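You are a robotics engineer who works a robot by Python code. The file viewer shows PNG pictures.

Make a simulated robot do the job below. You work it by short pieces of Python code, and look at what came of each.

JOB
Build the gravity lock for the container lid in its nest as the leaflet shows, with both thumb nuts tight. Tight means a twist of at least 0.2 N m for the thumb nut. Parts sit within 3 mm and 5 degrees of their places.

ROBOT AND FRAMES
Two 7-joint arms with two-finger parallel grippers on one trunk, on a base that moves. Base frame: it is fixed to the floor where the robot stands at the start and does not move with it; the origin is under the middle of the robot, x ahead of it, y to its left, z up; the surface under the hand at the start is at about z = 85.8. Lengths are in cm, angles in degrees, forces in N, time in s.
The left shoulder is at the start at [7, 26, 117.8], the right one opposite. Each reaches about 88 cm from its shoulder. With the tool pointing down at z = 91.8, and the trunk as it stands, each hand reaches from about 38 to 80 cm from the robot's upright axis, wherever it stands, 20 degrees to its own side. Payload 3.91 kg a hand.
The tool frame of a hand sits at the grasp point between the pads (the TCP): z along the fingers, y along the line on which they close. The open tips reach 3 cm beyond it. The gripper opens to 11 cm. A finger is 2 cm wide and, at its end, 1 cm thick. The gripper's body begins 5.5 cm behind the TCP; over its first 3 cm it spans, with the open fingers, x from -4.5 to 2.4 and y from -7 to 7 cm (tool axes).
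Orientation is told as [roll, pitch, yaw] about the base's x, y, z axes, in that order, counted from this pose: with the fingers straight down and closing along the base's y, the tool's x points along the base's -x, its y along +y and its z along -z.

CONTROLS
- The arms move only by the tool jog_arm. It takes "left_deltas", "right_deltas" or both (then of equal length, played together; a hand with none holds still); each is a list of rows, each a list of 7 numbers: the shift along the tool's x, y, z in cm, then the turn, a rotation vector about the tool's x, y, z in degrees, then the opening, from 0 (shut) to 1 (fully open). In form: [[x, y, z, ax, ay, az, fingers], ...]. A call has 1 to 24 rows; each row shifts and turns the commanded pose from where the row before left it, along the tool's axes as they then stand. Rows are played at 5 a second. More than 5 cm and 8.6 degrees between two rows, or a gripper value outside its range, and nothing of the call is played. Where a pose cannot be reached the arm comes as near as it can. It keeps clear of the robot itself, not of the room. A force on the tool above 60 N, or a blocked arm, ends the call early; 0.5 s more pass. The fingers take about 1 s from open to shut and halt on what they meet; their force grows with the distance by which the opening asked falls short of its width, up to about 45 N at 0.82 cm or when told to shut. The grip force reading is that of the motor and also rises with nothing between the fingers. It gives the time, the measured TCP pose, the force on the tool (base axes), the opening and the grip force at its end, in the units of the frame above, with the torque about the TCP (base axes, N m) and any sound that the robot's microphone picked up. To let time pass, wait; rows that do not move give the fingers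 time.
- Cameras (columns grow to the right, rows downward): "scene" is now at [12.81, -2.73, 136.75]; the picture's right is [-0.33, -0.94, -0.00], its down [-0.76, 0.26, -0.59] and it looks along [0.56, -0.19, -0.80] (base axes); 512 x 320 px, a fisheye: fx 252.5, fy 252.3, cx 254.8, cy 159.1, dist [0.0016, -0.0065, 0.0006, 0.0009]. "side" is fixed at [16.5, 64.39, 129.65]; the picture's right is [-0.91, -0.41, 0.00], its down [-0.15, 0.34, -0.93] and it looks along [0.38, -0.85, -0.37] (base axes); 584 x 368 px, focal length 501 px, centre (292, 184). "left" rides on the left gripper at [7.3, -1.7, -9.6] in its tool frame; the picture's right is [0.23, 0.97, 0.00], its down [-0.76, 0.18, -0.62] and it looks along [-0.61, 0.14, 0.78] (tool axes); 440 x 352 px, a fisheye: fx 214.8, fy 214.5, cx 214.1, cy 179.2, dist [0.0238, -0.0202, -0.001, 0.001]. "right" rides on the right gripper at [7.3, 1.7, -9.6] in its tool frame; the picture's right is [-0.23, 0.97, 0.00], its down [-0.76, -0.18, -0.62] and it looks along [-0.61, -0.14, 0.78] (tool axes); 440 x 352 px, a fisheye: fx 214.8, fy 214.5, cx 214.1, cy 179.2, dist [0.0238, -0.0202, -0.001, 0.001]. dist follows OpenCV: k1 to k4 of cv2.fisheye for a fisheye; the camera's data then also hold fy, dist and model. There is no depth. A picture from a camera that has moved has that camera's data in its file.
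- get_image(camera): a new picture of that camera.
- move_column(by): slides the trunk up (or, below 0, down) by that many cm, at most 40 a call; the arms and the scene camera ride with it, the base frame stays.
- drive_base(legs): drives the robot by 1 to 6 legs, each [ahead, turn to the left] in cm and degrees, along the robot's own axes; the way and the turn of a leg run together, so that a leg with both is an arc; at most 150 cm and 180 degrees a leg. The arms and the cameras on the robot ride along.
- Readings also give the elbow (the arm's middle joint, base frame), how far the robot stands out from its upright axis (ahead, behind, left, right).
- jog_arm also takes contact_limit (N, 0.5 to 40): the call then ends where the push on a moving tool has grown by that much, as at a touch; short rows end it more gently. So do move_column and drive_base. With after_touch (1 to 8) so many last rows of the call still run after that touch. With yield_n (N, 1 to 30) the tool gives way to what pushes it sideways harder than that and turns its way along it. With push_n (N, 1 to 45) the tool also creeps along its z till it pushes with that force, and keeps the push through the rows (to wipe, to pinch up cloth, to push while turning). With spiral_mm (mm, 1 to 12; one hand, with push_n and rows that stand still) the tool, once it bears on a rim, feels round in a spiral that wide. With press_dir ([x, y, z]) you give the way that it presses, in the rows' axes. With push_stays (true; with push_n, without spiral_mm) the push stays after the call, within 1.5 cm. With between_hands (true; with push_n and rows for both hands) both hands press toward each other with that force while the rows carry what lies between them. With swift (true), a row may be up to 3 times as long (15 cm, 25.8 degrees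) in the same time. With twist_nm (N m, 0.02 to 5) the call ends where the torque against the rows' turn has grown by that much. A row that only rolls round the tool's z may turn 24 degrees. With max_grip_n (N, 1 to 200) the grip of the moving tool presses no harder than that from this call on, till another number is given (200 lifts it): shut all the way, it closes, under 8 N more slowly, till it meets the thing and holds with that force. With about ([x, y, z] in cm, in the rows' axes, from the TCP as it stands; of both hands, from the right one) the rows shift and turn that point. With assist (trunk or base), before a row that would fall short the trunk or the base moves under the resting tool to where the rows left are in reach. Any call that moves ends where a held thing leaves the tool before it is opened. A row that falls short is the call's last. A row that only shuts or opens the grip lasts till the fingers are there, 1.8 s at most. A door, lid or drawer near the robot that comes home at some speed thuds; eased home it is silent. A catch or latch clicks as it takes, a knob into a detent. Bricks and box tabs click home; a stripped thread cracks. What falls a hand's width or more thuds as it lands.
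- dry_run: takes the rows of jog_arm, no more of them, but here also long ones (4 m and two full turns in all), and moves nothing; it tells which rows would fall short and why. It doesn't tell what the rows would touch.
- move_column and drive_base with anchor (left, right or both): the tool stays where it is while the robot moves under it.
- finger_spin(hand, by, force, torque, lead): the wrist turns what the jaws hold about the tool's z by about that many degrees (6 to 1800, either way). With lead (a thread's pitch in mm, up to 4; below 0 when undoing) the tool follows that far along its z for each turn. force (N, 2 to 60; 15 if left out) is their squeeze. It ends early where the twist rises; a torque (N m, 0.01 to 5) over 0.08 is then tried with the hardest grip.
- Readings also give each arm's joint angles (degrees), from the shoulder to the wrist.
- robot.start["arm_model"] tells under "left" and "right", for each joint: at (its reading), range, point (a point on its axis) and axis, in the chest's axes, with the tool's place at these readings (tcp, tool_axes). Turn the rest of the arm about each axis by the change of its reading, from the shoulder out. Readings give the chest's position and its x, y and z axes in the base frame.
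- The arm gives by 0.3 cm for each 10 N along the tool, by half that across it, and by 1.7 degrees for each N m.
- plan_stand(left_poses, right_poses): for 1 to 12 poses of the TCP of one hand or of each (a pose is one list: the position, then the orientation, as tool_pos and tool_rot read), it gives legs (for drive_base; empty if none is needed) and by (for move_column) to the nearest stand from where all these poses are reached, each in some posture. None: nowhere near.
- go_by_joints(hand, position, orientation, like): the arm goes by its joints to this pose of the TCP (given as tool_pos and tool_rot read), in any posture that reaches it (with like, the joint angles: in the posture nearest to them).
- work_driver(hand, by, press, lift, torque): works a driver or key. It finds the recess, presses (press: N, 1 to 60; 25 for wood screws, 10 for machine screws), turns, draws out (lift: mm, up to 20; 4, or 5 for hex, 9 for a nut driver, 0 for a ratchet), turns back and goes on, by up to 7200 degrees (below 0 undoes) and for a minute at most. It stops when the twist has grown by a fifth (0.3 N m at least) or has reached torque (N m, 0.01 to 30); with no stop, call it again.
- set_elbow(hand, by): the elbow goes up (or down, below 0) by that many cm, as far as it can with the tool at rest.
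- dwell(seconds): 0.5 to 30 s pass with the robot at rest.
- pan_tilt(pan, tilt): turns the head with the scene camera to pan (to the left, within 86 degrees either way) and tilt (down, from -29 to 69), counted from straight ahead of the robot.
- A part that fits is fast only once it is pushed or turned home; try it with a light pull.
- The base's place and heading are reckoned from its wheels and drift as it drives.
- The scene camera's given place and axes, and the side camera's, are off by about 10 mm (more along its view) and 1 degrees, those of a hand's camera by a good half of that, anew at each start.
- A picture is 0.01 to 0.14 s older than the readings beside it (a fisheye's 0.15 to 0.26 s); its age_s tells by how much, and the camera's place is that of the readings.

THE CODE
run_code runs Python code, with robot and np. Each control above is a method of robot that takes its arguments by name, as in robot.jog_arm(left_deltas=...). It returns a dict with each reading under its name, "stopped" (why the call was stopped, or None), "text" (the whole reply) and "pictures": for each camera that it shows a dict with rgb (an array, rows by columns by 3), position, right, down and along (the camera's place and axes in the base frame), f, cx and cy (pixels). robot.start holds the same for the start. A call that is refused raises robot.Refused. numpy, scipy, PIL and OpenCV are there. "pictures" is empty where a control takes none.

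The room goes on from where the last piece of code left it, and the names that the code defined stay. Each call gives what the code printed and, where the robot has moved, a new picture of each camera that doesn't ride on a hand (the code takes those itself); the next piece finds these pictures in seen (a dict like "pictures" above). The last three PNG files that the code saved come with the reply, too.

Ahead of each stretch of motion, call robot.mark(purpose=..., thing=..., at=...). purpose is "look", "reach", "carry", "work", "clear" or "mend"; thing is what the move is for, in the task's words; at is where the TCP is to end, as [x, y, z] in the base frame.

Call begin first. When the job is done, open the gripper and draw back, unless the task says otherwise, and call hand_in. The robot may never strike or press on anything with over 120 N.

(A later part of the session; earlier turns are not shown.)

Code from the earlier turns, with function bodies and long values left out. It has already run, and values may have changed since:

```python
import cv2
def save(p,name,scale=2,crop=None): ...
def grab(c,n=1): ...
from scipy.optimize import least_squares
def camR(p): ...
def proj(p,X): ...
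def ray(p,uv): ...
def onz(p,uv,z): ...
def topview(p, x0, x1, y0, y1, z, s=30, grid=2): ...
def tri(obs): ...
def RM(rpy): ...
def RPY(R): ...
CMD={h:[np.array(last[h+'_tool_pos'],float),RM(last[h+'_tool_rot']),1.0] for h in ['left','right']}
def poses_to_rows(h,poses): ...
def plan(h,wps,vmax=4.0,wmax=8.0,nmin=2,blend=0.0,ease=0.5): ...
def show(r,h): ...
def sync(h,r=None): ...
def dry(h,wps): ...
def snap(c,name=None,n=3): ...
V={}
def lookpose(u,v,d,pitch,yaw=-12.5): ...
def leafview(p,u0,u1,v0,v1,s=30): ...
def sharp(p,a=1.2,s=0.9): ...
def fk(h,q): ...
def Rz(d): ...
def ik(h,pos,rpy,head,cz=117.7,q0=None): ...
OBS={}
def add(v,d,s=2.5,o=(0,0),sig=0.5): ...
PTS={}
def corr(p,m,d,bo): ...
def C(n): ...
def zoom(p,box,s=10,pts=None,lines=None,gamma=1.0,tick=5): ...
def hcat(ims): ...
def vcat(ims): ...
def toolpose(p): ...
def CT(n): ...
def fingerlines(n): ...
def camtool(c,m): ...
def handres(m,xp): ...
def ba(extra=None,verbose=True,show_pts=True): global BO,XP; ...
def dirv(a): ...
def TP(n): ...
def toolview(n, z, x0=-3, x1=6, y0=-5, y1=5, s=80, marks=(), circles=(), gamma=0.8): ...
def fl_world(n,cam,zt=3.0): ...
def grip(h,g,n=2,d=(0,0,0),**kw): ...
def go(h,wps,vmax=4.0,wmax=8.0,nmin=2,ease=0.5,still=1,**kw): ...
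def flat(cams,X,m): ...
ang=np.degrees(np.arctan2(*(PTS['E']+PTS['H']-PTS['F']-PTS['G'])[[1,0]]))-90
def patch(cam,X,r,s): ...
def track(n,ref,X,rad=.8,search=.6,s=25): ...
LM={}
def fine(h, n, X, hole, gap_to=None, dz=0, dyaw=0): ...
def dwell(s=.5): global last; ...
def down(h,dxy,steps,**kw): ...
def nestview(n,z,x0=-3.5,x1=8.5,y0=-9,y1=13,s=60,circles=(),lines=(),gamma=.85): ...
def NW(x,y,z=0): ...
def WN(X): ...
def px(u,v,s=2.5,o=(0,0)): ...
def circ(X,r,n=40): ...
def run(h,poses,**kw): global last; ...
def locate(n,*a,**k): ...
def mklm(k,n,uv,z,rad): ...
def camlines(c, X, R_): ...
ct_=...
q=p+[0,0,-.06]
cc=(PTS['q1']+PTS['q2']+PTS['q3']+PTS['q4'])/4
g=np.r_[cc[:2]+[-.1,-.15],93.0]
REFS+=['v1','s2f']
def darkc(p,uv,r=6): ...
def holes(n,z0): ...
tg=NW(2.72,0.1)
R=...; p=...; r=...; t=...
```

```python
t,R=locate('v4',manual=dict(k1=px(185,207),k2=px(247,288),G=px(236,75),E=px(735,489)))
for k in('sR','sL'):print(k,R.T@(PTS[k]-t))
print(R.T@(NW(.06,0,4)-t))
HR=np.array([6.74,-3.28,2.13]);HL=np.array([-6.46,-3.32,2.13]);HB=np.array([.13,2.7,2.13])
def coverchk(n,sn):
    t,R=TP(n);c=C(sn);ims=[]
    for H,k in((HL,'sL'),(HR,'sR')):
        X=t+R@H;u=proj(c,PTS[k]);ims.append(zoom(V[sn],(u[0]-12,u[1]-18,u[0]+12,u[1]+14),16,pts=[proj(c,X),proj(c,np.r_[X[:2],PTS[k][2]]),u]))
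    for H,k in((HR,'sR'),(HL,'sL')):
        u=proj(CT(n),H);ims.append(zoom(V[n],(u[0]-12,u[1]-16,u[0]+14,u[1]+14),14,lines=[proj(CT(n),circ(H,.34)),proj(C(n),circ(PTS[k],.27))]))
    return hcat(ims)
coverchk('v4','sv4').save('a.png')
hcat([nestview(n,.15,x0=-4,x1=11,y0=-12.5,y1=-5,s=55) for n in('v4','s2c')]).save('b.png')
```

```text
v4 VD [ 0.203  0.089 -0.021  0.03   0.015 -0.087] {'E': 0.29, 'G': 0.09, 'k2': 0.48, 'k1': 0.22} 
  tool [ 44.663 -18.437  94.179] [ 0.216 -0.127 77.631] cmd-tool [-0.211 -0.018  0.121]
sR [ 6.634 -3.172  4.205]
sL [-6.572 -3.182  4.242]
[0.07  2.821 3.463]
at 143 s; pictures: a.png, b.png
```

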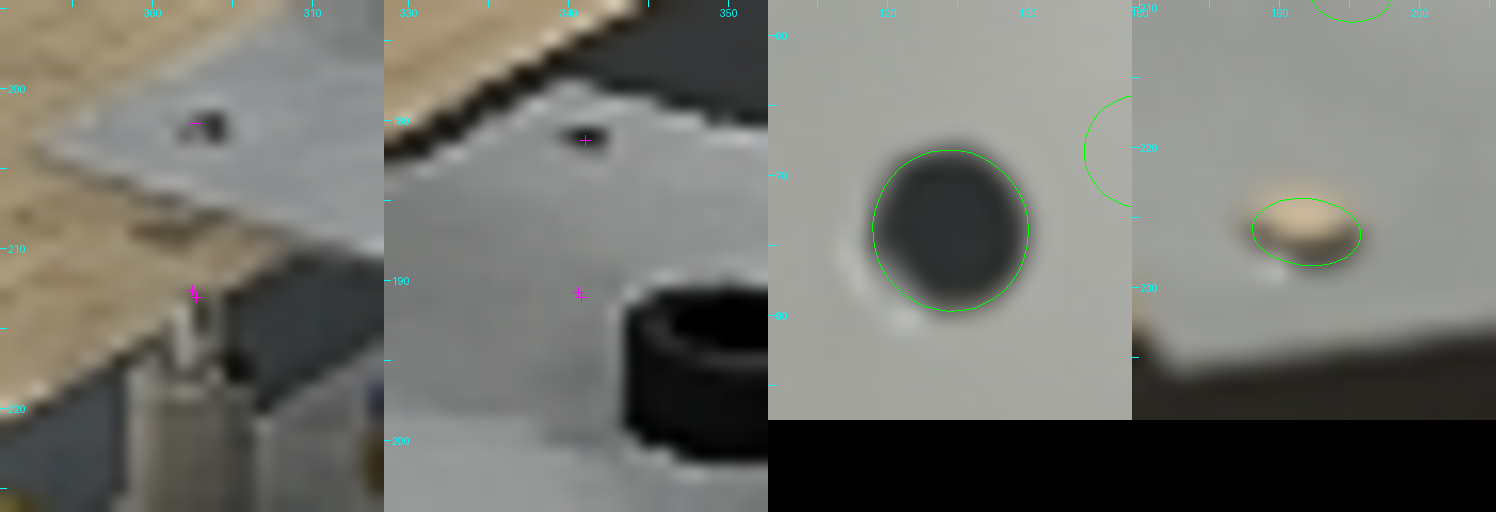

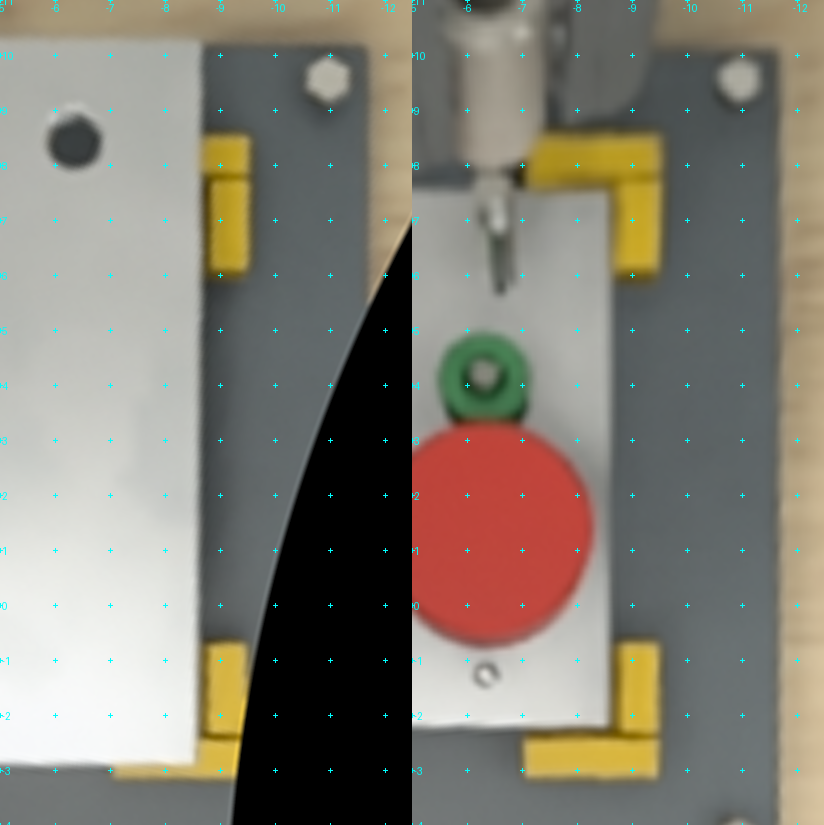

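```python
REFS+=['v4']
r=down('right',(-.10,.09),[.3,.45,.4,.3,.15,0,0,0],contact_limit=4)
snap('right','v5',4);t,R=locate('v5');snap('side','sv5',2)
print(R.T@(PTS['sR']-t)-HR,R.T@(PTS['sL']-t)-HL)
coverchk('v5','sv5').save('a.png');zoom(V['v5'],(220,120,290,185),9,gamma=.6).save('b.png')
```

```text
t 145.0 stop None | pos [44.22, -18.33, 92.66] rot [0.2, -0.1, 77.7] F [1.1, -1.3, -2.6] T [0.01, 0.0, 0.0] w 9.15 gf 45.3 q [105.8, -0.4, -110.5, 96.4, -67.7, 13.6, 87.3] | cmd [ 44.386 -18.339  92.7  ] [ 0.     0.    77.807]
v5 VD [ 0.073  0.068 -0.12  -0.042 -0.04   0.145] {'E': 0.33, 'G': 0.2, 'k1': 0.14, 'k2': 0.06} 
  tool [ 44.464 -18.209  92.669] [ 0.194 -0.116 77.817] cmd-tool [-0.078 -0.129  0.031]
[ 0.081 -0.107  0.567] [ 0.075 -0.12   0.601]
at 145 s; pictures: scene, side, a.png, b.png
```

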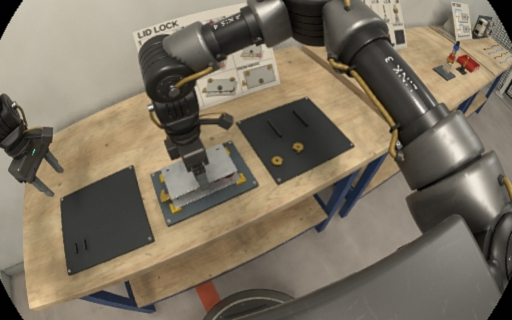

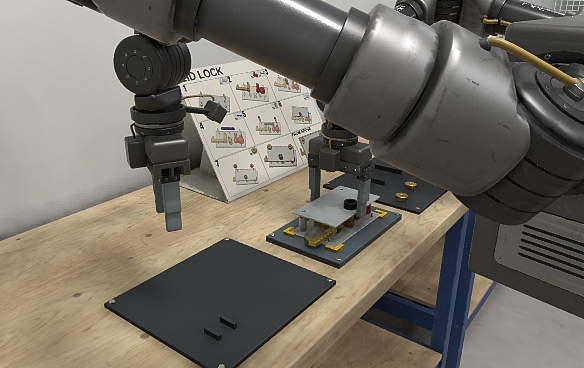

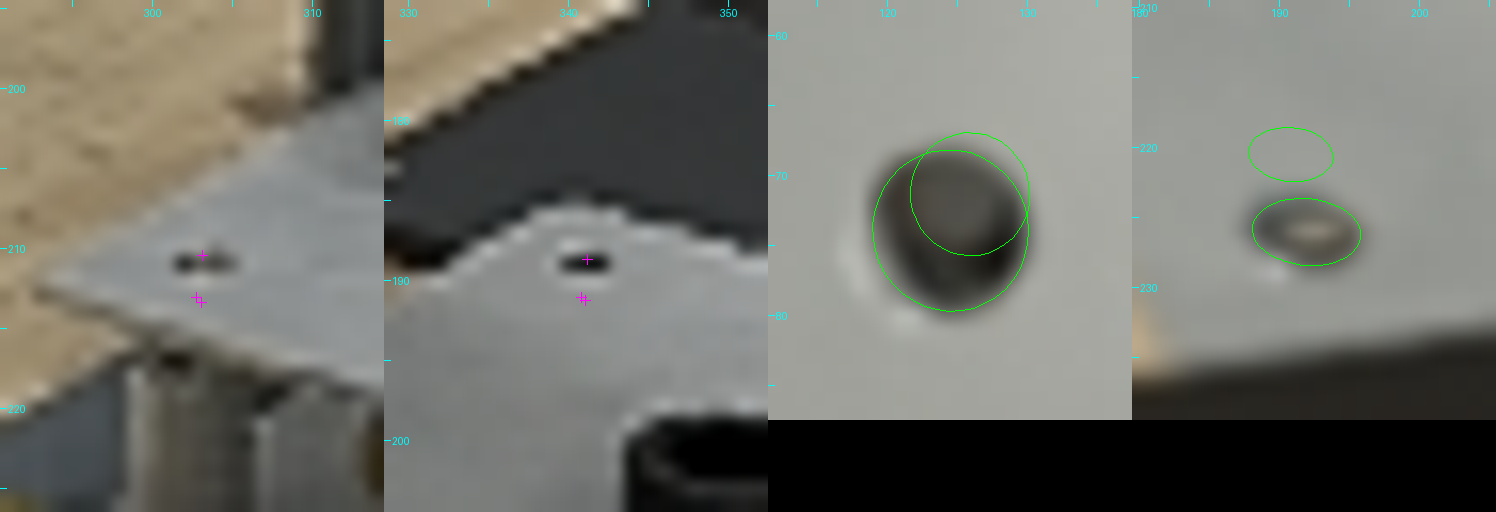

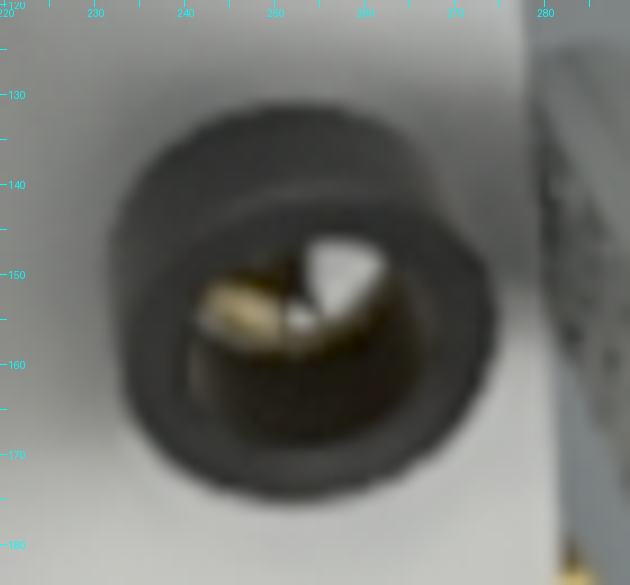

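```python
c=CT('v5')
print(onz(c,np.array([124.6,71.8]),2.7),onz(c,np.array([124.5,73.8]),2.13),onz(c,np.array([124.5,73.8]),2.3))
q=dict(V['v5']);q['rgb']=np.clip(sharp(q,.5)['rgb']*2.2,0,255)
q4=dict(V['v4']);q4['rgb']=np.clip((q4['rgb']-110)*3.5,0,255)
hcat([zoom(q,(112,60,138,88),20,tick=2),zoom(q4,(112,60,138,88),20,tick=2)]).save('a.png')
toolview('v4',2.13,x0=3,x1=9,y0=-5.5,y1=5.5,s=110,circles=[(6.74,-3.28,.34)]).save('b.png')
```

```text
[ 6.827 -3.475  2.7  ] [ 6.751 -3.275  2.13 ] [ 6.74 -3.35  2.3 ]
at 145 s; pictures: a.png, b.png
```

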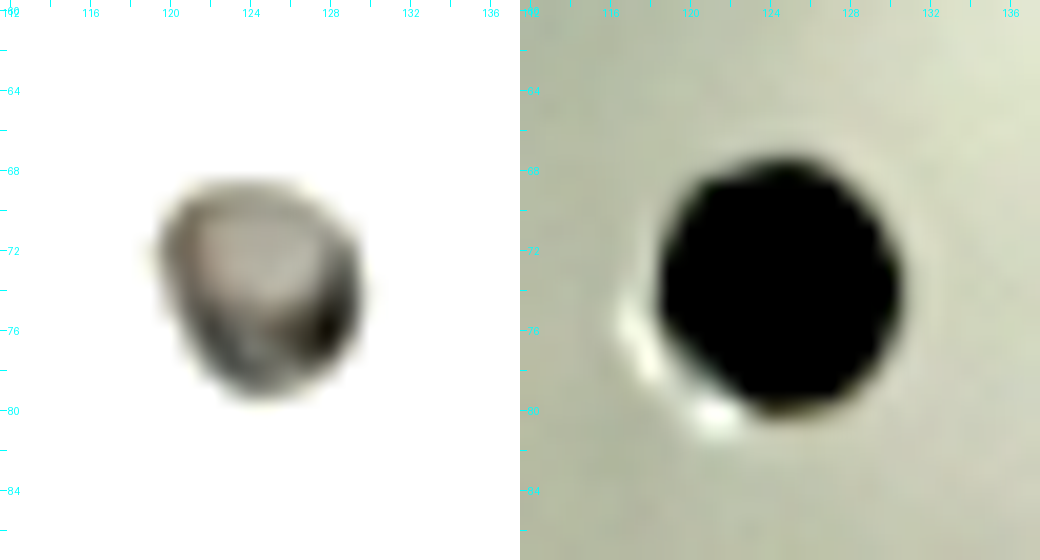

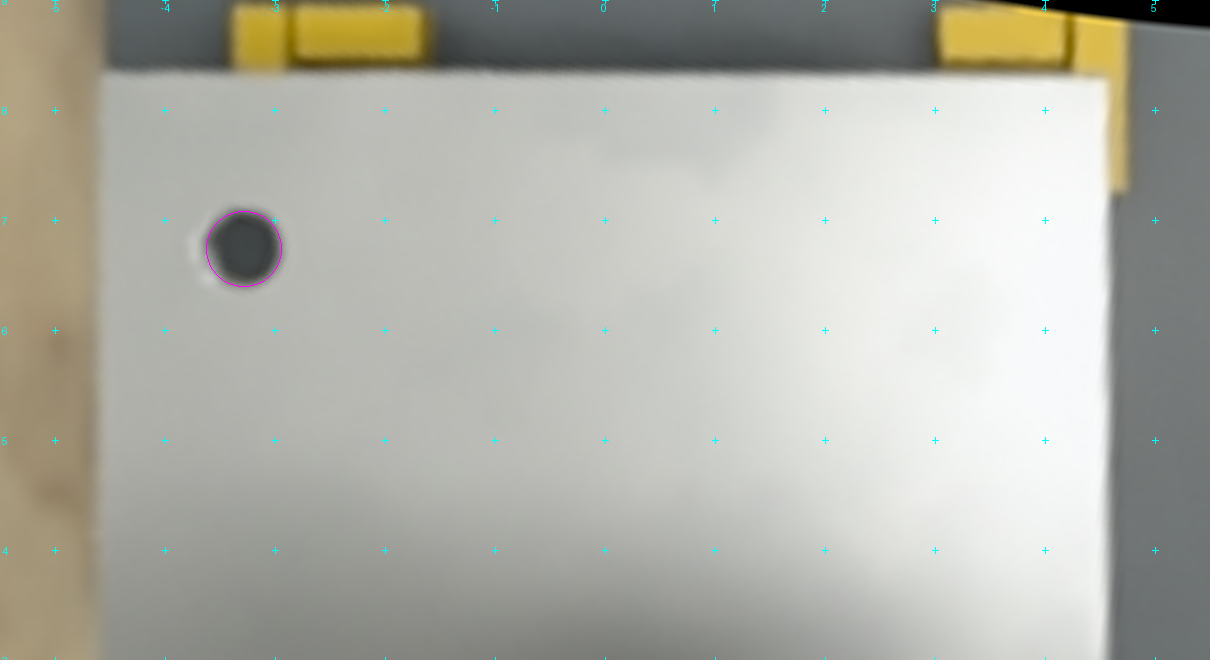

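```python
HR[1]=-3.34;HL[1]=-3.37
r=down('right',(.07,-.09),[0.03,.06,.1,.12,.12,.14,.18,.18,.13,.08,0,0],contact_limit=5)
snap('right','v6',4);t,R=locate('v6');snap('side','sv6',2)
print(R.T@(PTS['sR']-t)-HR,R.T@(PTS['sL']-t)-HL)
coverchk('v6','sv6').save('a.png');hcat([zoom(V['v6'],(220,120,290,185),7,gamma=.6),zoom(V['sv6'],(280,175,395,255),8)]).save('b.png')
```

```text
t 147.6 stop None | pos [44.55, -18.45, 91.53] rot [0.1, -0.1, 77.7] F [0.0, -0.2, -3.0] T [-0.07, -0.04, 0.01] w 9.15 gf 44.5 q [104.5, -0.4, -111.2, 95.9, -67.3, 12.4, 86.7] | cmd [ 44.459 -18.426  91.56 ] [ 0.     0.    77.807]
v6 VD [ 0.051  0.102 -0.117 -0.032 -0.032  0.079] {'E': 0.22, 'G': 0.17, 'k1': 0.19, 'k2': 0.1} 
  tool [ 44.601 -18.425  91.552] [ 0.09  -0.091 77.792] cmd-tool [-0.142 -0.001  0.008]
[-0.106  0.137 -0.54 ] [-0.112  0.12  -0.512]
at 148 s; pictures: scene, side, a.png, b.png
```

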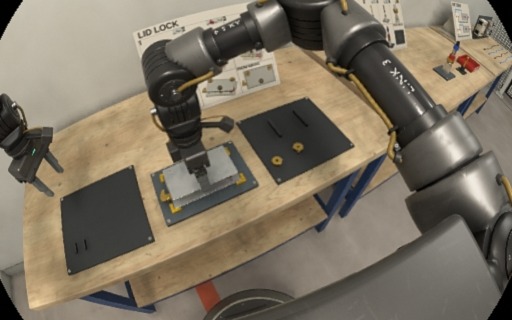

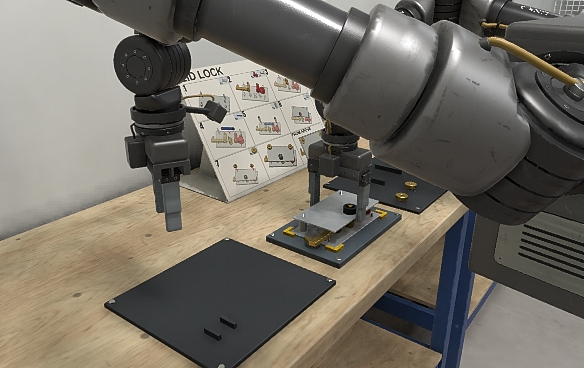

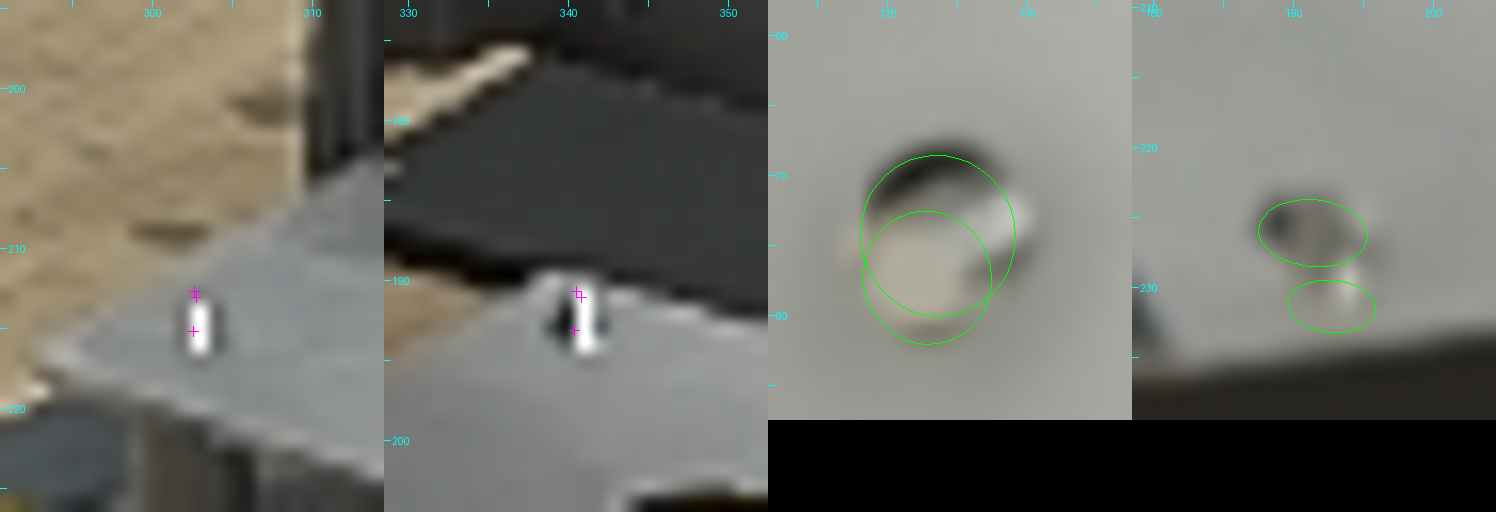

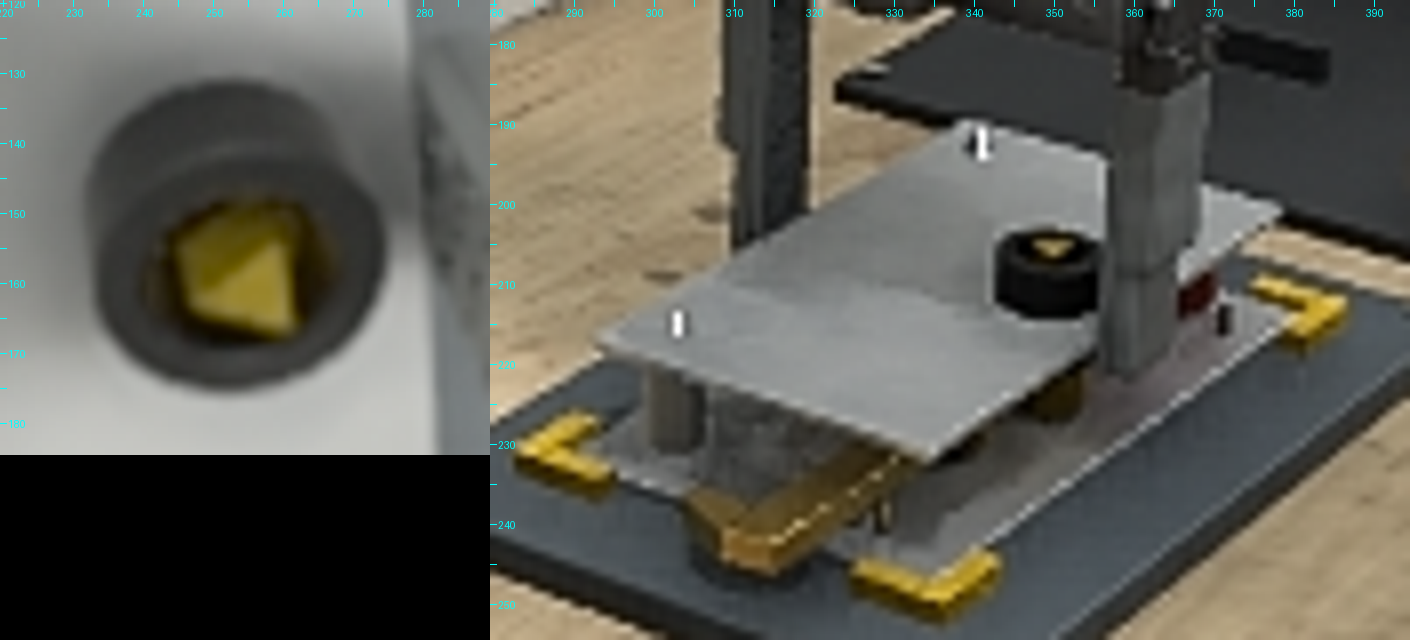

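```python
r=down('right',(-.02,.02),[.06,.06,.05,0,0],contact_limit=5)
print(r['left_force'])
p,R,g=CMD['right']
r=run('right',[(p,R,.96),(p,R,.96)])
robot.mark(purpose='clear',thing='cover',at=[44.5,-18.4,96])
r=go('right',[(CMD['right'][0]+[0,0,4.3],None,.96)],vmax=2,nmin=3,still=2,ease=.2)
p=snap('right','v7',4);t,R=locate('v7');snap('side','sv7',3);save(p,'a.png',2.5)
zoom(V['sv7'],(280,175,395,255),10).save('b.png')
hcat([zoom(V['sv7'],(385,172,425,208),16,gamma=.7),zoom(V['s2b'],(300,130,420,200),6,gamma=.6)]).save('c.png')
```

```text
t 149.0 stop stopped in row 4 (right hand): the force on the tool changed by as much as was asked; the commanded pose now lies on the row's line, as far along as the tool got | pos [44.51, -18.47, 91.56] rot [0.2, -0.1, 77.7] F [0.9, 0.5, -2.2] T [-0.03, -0.02, -0.01] w 9.15 gf 45.1 q [104.5, -0.4, -111.2, 95.8, -67.3, 12.5, 86.8] | cmd [ 44.459 -18.426  91.56 ] [ 0.     0.    77.807]
[-0.5, -0.3, 0.3]
t 149.7 stop None | pos [44.54, -18.47, 91.55] rot [0.2, -0.1, 77.7] F [0.1, -0.3, 0.7] T [-0.02, -0.01, 0.01] w 10.56 gf 0.0 q [104.5, -0.5, -111.2, 95.7, -67.3, 12.5, 86.7] | cmd [ 44.459 -18.426  91.56 ] [ 0.     0.    77.807]
t 151.0 stop None | pos [44.47, -18.5, 95.84] rot [0.2, -0.1, 77.7] F [0.0, 0.7, -0.3] T [-0.02, 0.01, -0.01] w 10.56 gf 0.0 q [108.6, 0.5, -108.1, 96.8, -70.0, 16.6, 86.9] | cmd [ 44.459 -18.426  95.86 ] [ 0.     0.    77.807]
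v7 VD [ 0.137  0.184  0.014 -0.01  -0.002  0.097] {'A': 0.04, 'B': 0.79, 'E': 0.07, 'G': 0.12, 'k1': 0.04, 'k2': 0.15} 
  tool [ 44.517 -18.411  95.847] [ 0.169  0.02  77.737] cmd-tool [-0.058 -0.015  0.013]
at 151 s; pictures: scene, side, a.png, b.png, c.png
```

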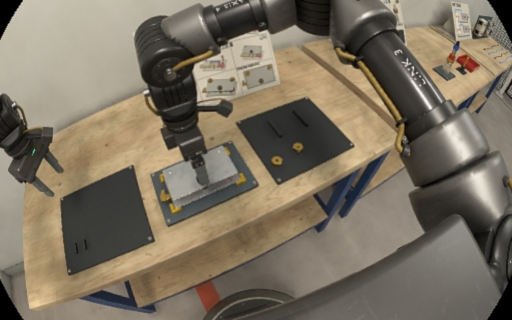

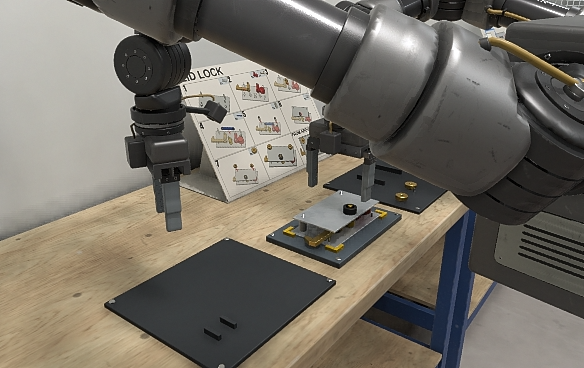

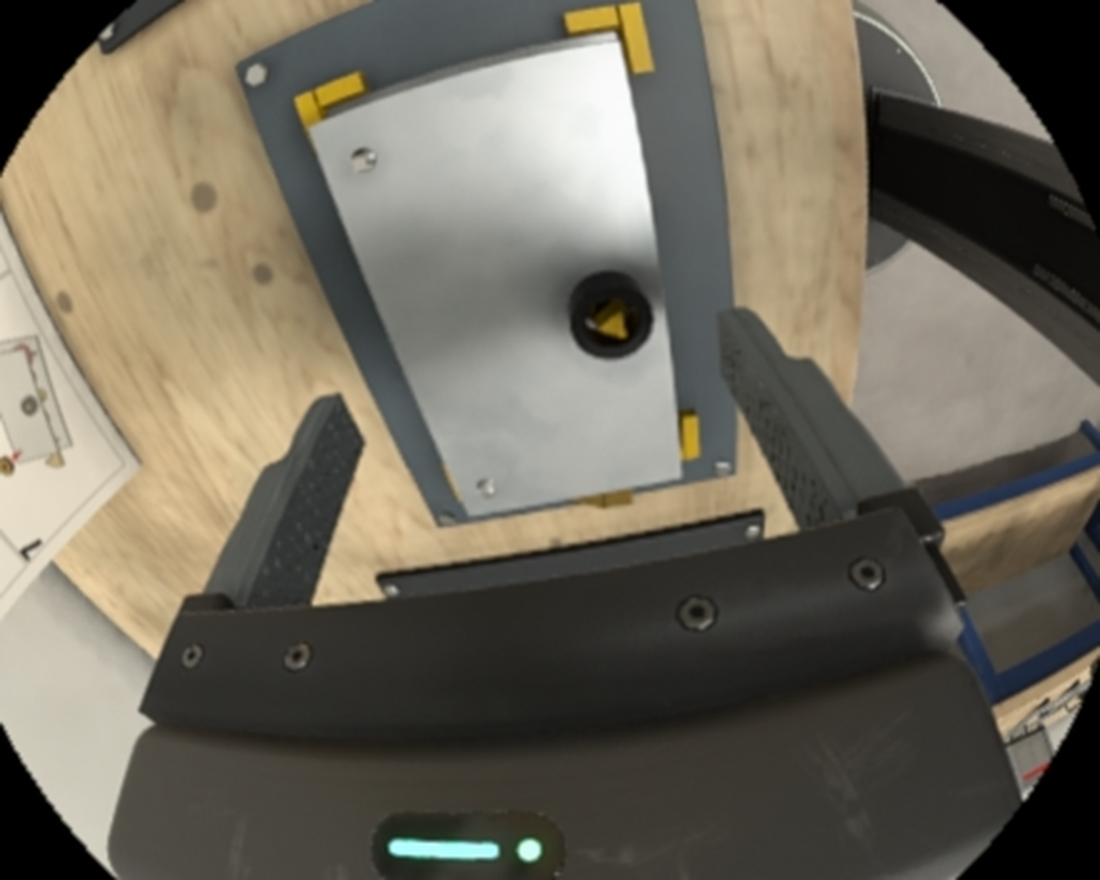

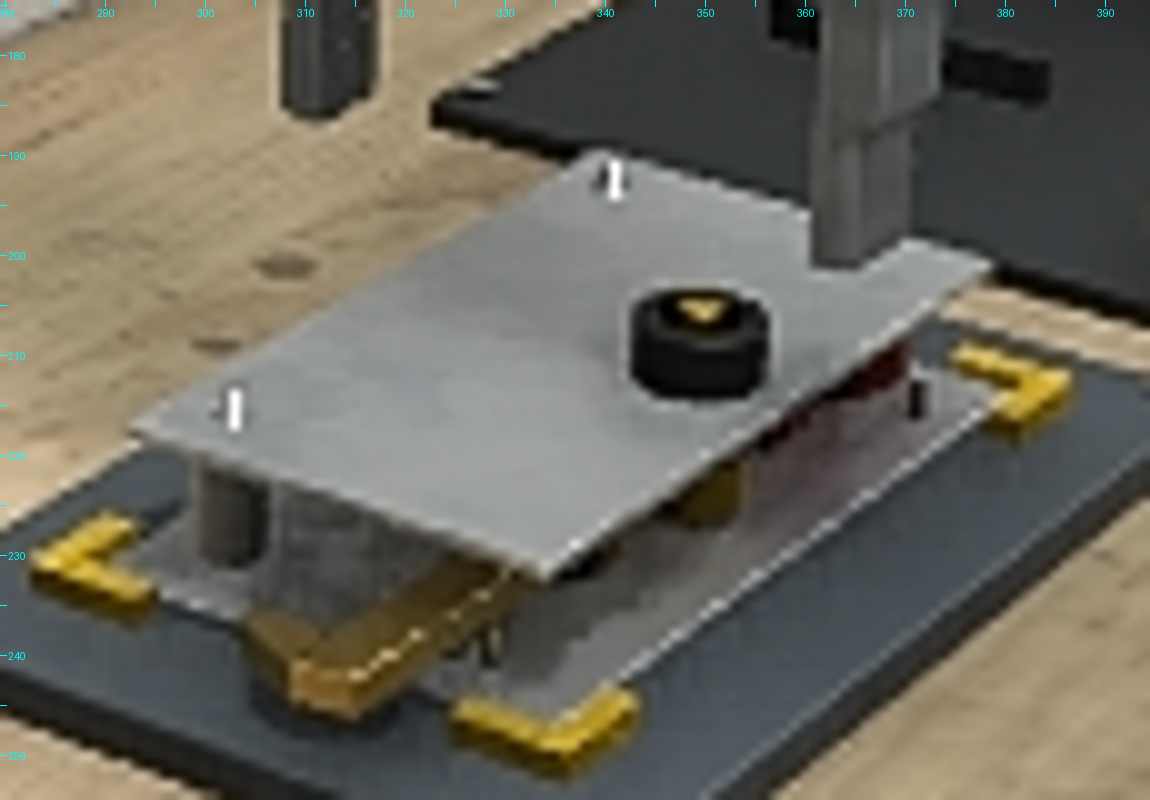

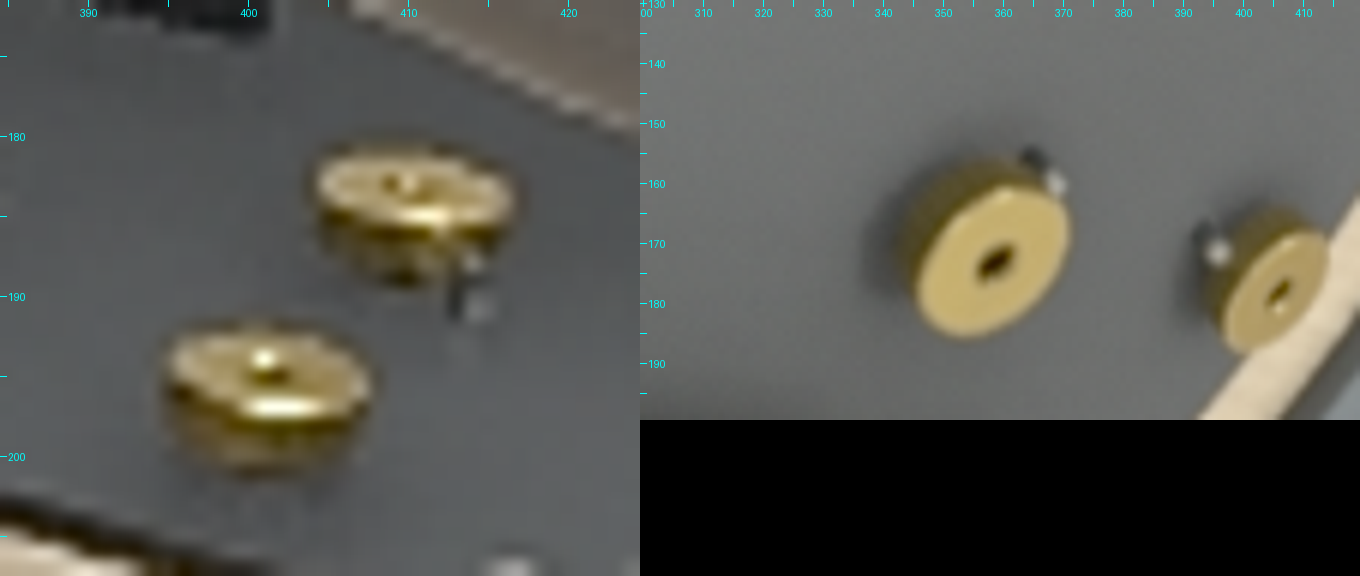

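```python
REFS+=['v7']
robot.mark(purpose='reach',thing='first thumb nut',at=[*map(float,PTS['N1'][:2]),89.2])
g=np.r_[PTS['N1'][:2]+[-.08,-.08],91.7]
r=go('right',[(g+[1.5,3.3,3.2],[0,0,79],.45),(g,[0,0,79],.36)],still=3)
p=snap('right','u1',4);t,R=locate('u1');save(p,'a.png',2);print(R.T@(PTS['N1']-t))
toolview('u1',t[2]-87.01,x0=-2.5,x1=3,y0=-3.5,y1=3.5,s=100,circles=[(0,0,1.3)]).save('b.png')
dry('right',[([36,-36,89.2],[0,0,79]),([37,-34,95],[0,0,100]),([43,-24,96],[0,0,180]),([49.1,-12.7,95],[0,0,250]),([49.1,-12.7,93],[0,0,250]),([49.1,-12.7,93],[0,0,170]),([49.1,-12.7,93],[0,0,90]),([49.1,-12.7,93],[0,0,0])])
```

```text
t 152.9 stop None | pos [35.98, -35.88, 91.58] rot [0.0, 0.0, 78.8] F [-0.3, 0.3, -0.2] T [0.0, 0.02, -0.04] w 3.95 gf 0.1 q [106.8, 28.3, -115.1, 116.9, -68.5, 5.7, 76.2] | cmd [ 36.048 -36.021  91.7  ] [ 0.  0. 79.]
u1 VD [ 0.173  0.015  0.028  0.002 -0.015  0.001] {'N2': 0.03} 
  tool [ 36.02  -35.921  91.675] [-0.045  0.113 78.702] cmd-tool [ 0.028 -0.1    0.025]
[-0.011 -0.106  4.664]
every row is in reach
at 153 s; pictures: scene, side, a.png, b.png
```

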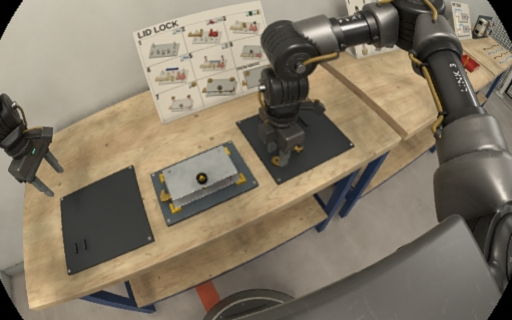

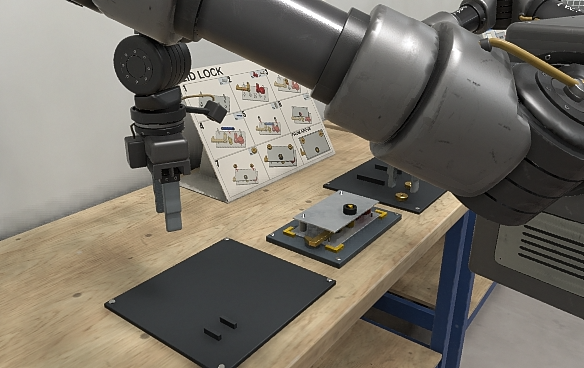

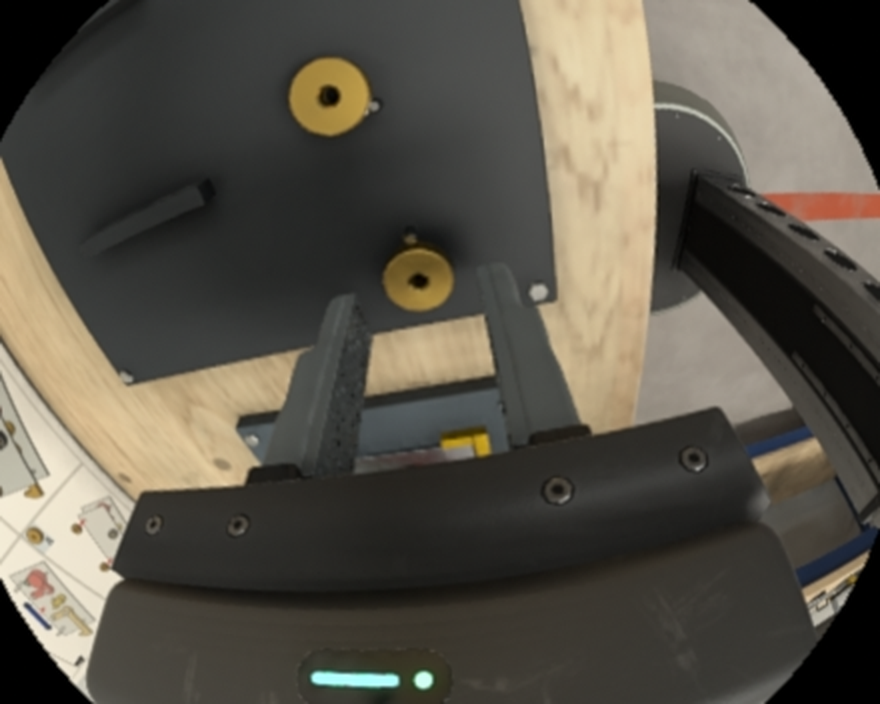

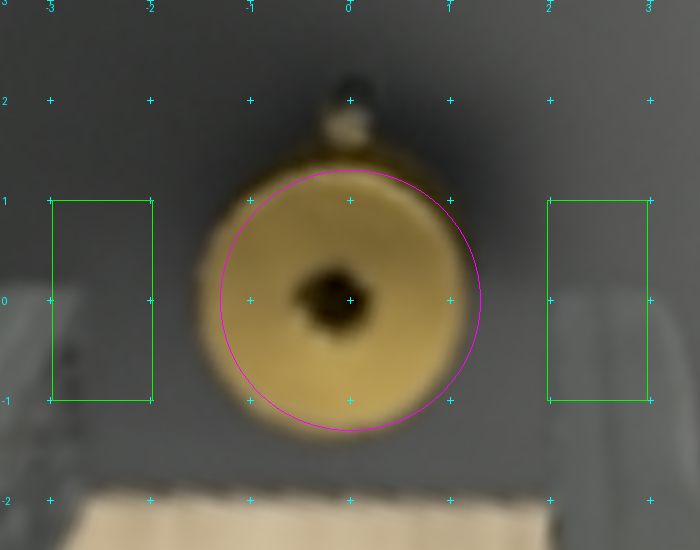

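```python
add('u1',dict(I=(539,291),L=(127,377),G=(252,440),N1=(418,279)),2);t,R=locate('u1',manual={k:OBS[('u1',k)][0] for k in('I','L','G')});REFS+=['u1']
def fitcirc(n,z,c0,r0,angs,w=.25,chan=lambda a:a[...,0]-a[...,2],sign=-1):
    c=CT(n);c0=np.array(c0,float);img=chan(c['rgb']).astype(np.float32)
    for it in range(3):
        rr=np.linspace(r0-w,r0+w,41);P_=[]
        for a_ in np.radians(angs):
            X=np.stack([c0[0]+rr*np.cos(a_),c0[1]+rr*np.sin(a_),0*rr+z],-1);uv=proj(c,X).astype(np.float32)
            v=cv2.remap(img,uv[None,:,0],uv[None,:,1],cv2.INTER_CUBIC)[0];g_=np.clip(sign*np.gradient(v),0,None)**3
            P_.append((X*g_[:,None]).sum(0)[:2]/(g_.sum()+1e-9))
        P_=np.array(P_);s=least_squares(lambda x:np.linalg.norm(P_-x[:2],axis=1)-x[2],[*c0,r0],loss='cauchy',f_scale=.03);c0=s.x[:2]
    return s.x,s.fun.std()
r=down('right',(0,-.11),[.45,.5,.5,.5,.35,.2,.07,0,0,0],contact_limit=4)
snap('right','u2',4);t,R=locate('u2');zn=t[2]-87.01;print(zn,fitcirc('u2',zn,(0,0),1.3,np.arange(70,291,8)))
toolview('u2',zn,x0=-2.5,x1=3,y0=-3.5,y1=3.5,s=120,circles=[(0,0,1.3),(0,0,.3)]).save('b.png')
```

```text
u1 VD [ 0.19   0.011 -0.079 -0.016  0.043  0.052] {'N2': 0.34, 'I': 0.18, 'L': 0.46, 'G': 0.46} 
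  tool [ 36.022 -35.925  91.563] [ 0.009  0.142 78.753] cmd-tool [ 0.026 -0.096  0.137]
t 155.1 stop None | pos [36.09, -35.99, 89.06] rot [0.0, 0.0, 78.8] F [0.4, 0.8, -0.6] T [0.0, 0.03, -0.01] w 3.95 gf 0.1 q [104.2, 27.5, -117.2, 115.3, -66.4, 2.9, 75.1] | cmd [ 36.156 -36.042  89.13 ] [ 0.  0. 79.]
u2 VD [ 0.192  0.103 -0.154  0.016 -0.009  0.067] {'I': 0.23, 'L': 0.61, 'N1': 0.09, 'N2': 0.16} 
  tool [ 36.233 -35.924  89.063] [ 0.051  0.166 78.781] cmd-tool [-0.076 -0.118  0.067]
2.0531483231110172 (array([0.062, 0.056, 1.294]), np.float64(0.007329807028345105))
at 155 s; pictures: scene, side, b.png
```

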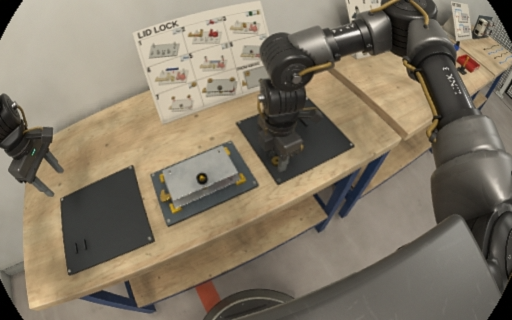

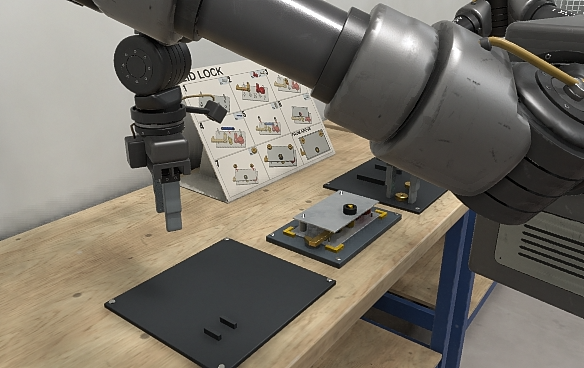

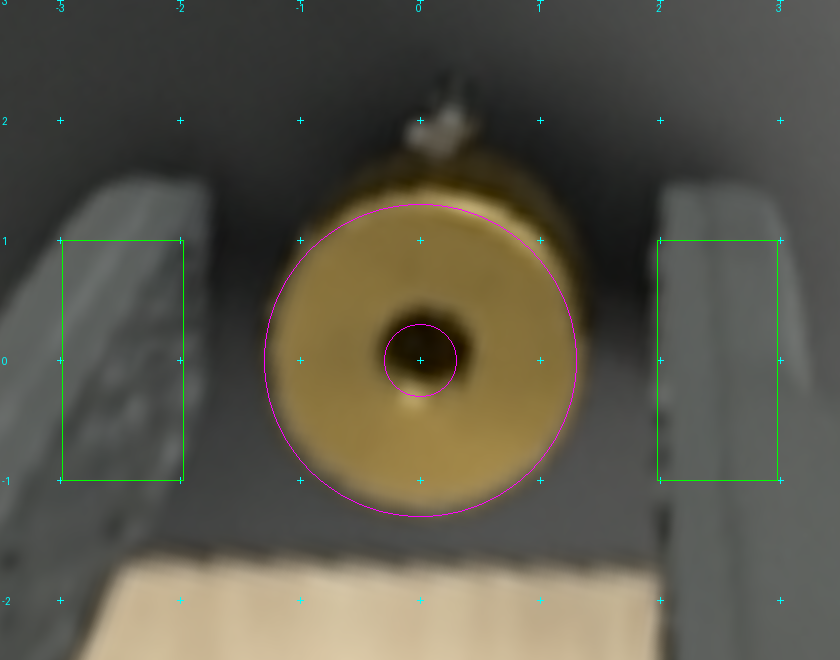

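```python
r=grip('right',0,3,d=(.04,.03,0))
snap('right','u3',3);print(fitcirc('u3',zn,(0,0),1.3,np.r_[np.arange(130,231,8),np.arange(-50,-20,8)]))
tg=PTS['sL']
robot.mark(purpose='carry',thing='first thumb nut',at=[*map(float,tg[:2]),93.1])
if 2.2<r['right_grip_width']<2.7:
    p0=CMD['right'][0]
    r=go('right',[(p0+[.1,.2,3],[0,0,82],0),(p0+[2.5,4.5,7],[0,0,120],0),(p0+[7,12,8.3],[0,0,175],0),(np.r_[tg[:2]+[-.05,-.1],96.5],[0,0,240],0)],wmax=8.4,ease=.15,still=3)
    p=snap('right','u4',4);t,R=locate('u4');save(p,'a.png',2.5);print(R.T@(PTS['sL']-t));c=C('u4');snap('side','sx',2)
    hcat([zoom(V['u4'],(175,100,245,185),9,gamma=.9,lines=[proj(c,circ(PTS['sL'],.3)),proj(c,circ(PTS['sL']-[0,0,.55],.4)),proj(ct_,circ([0,0,zn],1.3))]),zoom(V['sx'],(285,180,325,230),14,pts=[proj(C('sx'),t+R@[0,0,3.26]),proj(C('sx'),PTS['sL'])])]).save('b.png')
```

```text
t 156.3 stop None | pos [36.05, -36.0, 89.05] rot [0.0, -0.1, 78.8] F [-0.4, 1.7, -0.1] T [0.04, -0.02, 0.04] w 2.47 gf 45.0 q [104.2, 27.7, -117.2, 115.4, -66.3, 2.9, 75.1] | cmd [ 36.119 -36.076  89.13 ] [ 0.  0. 79.]
(array([ 0.121, -0.037,  1.329]), np.float64(0.00918207101882964))
t 161.2 stop None | pos [49.12, -12.92, 96.43] rot [-0.1, 0.3, -120.0] F [-0.6, -0.5, -1.0] T [-0.01, -0.01, -0.06] w 2.47 gf 45.2 q [116.6, -13.4, -122.5, 83.4, -53.3, 29.8, -72.3] | cmd [ 49.116 -12.786  96.5  ] [   0.    0. -120.]
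u4 VD [ 0.154  0.101  0.001  0.007 -0.021  0.099] {'A': 0.09, 'E': 0.22, 'H': 1.55, 'k1': 0.06, 'k2': 0.06, 'yE': 1.04} 
  tool [ 49.246 -12.848  96.49 ] [  -0.044    0.336 -119.819] cmd-tool [-0.13   0.062  0.01 ]
[ 0.062 -0.145  6.551]
at 161 s; pictures: scene, side, a.png, b.png
```

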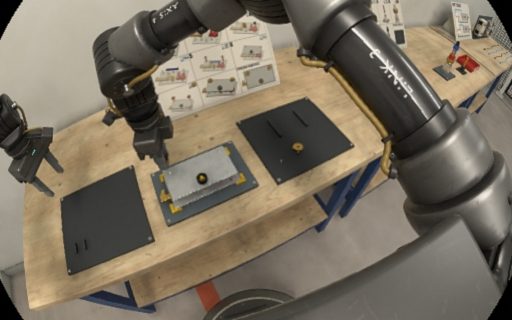

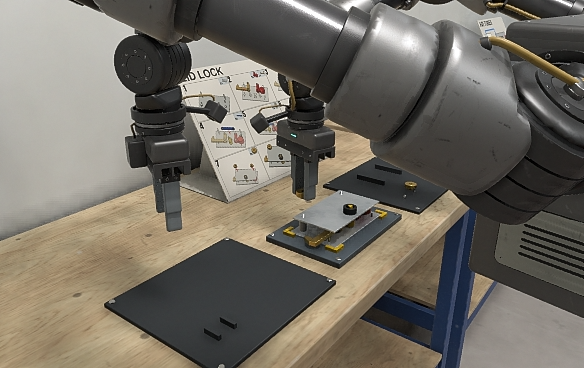

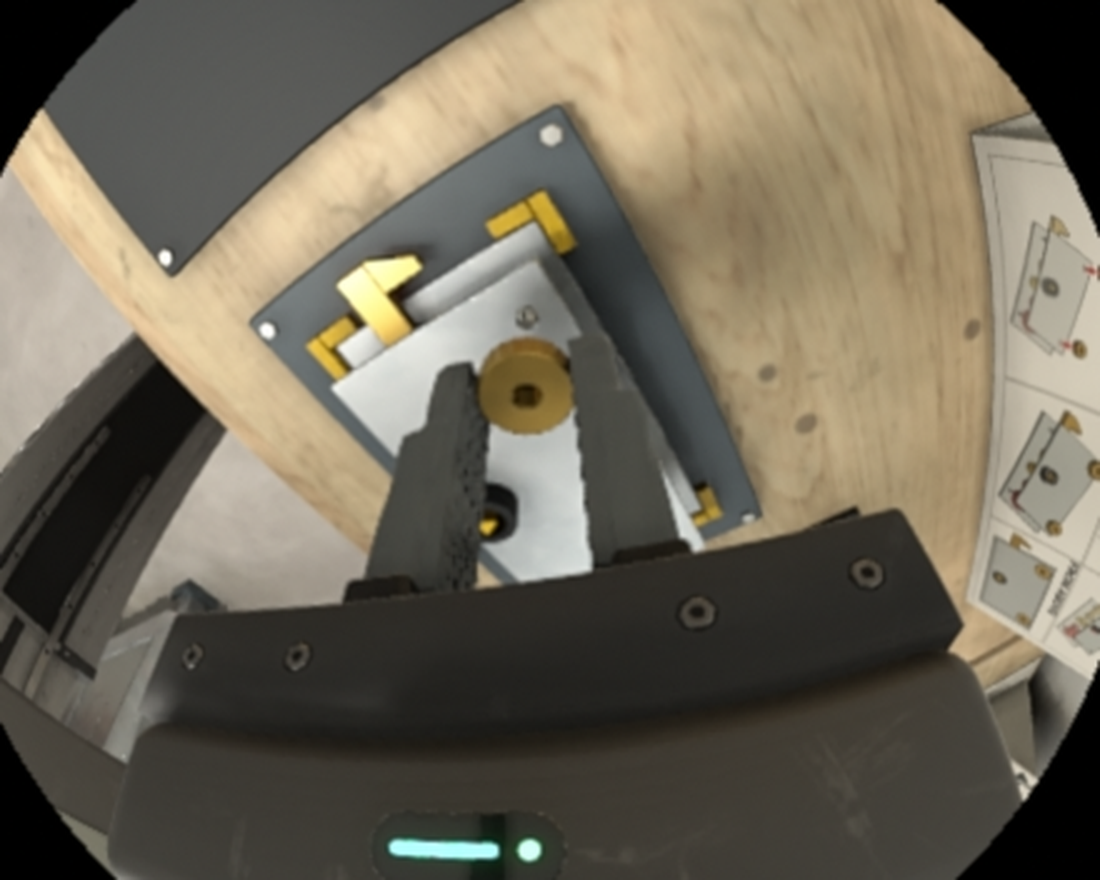

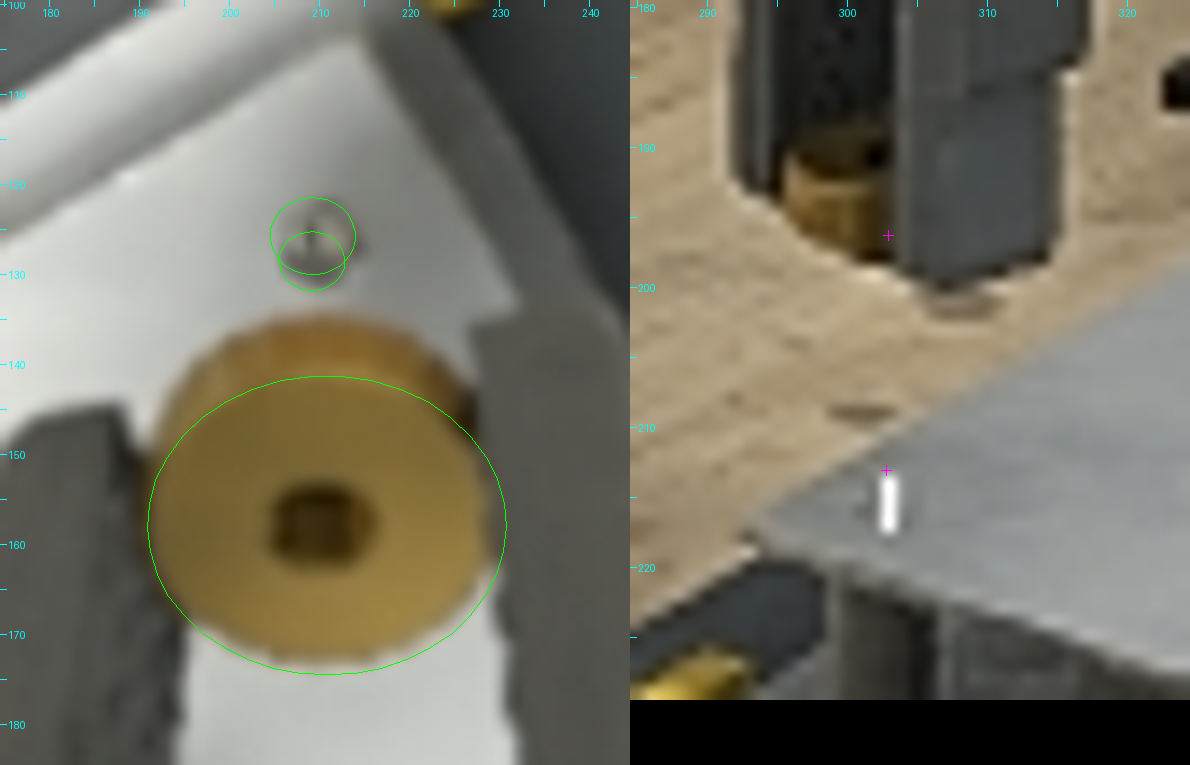

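```python
t,R=locate('u4',manual=dict(H=px(551,135),A=px(166,257),E=px(267,330)));REFS=['u4']+REFS
SL=t+R@[.02,-.09,6.55];print(SL,PTS['sL'],R.T@(PTS['sL']-t))
for k in('wM','gM','lM','gN','hN','lN','tN','bC','dH','cL','cR','q1','q2','l1','l2','N1'):LM.pop(k,None)
mklm('yH','u4',px(530,210),86.87,1.0);mklm('tH','u4',px(372,277),87.4,1.2);mklm('cq','u4',px(333,385),89.4,.7)
NUT=np.array([.05,-.03,3.26])
r=down('right',(-.02,-.04),[.6,.9,.8,.5,.2,0,0,0])
snap('right','u5',4);t,R=locate('u5');print(R.T@(SL-t)-NUT);snap('side','sx',2)
hcat([zoom(V['u5'],(175,100,245,185),8,gamma=.9,lines=[proj(C('u5'),circ(SL,.3))]),zoom(V['sx'],(285,190,325,230),16,pts=[proj(C('sx'),t+R@NUT),proj(C('sx'),SL)])]).save('b.png')
```

```text
u4 VD [ 0.129  0.078 -0.024  0.004 -0.021  0.168] {'A': 0.12, 'E': 0.45, 'H': 0.42, 'k1': 0.07, 'k2': 0.01, 'yE': 0.77} 
  tool [ 49.227 -12.878  96.465] [  -0.043    0.334 -119.749] cmd-tool [-0.111  0.091  0.035]
[ 49.173 -12.78   89.915] [ 49.166 -12.686  89.939] [ 0.098 -0.143  6.526]
t 162.9 stop None | pos [49.11, -12.77, 93.43] rot [-0.1, 0.3, -120.1] F [-0.3, 0.0, -0.7] T [0.0, 0.0, 0.01] w 2.47 gf 44.7 q [112.2, -13.6, -121.9, 82.5, -55.0, 25.9, -73.4] | cmd [ 49.071 -12.784  93.5  ] [   0.    0. -120.]
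u5 VD [ 0.027  0.093 -0.109  0.02  -0.009  0.076] {'A': 0.14, 'E': 0.2, 'H': 0.25, 'k1': 0.09, 'k2': 0.08, 'yE': 0.06, 'yH': 0.16, 'tH': 0.19, 'cq': 0.88} 
  tool [ 49.192 -12.77   93.435] [  -0.075    0.299 -119.913] cmd-tool [-0.121 -0.013  0.065]
[-0.086  0.023  0.26 ]
at 163 s; pictures: scene, side, b.png
```

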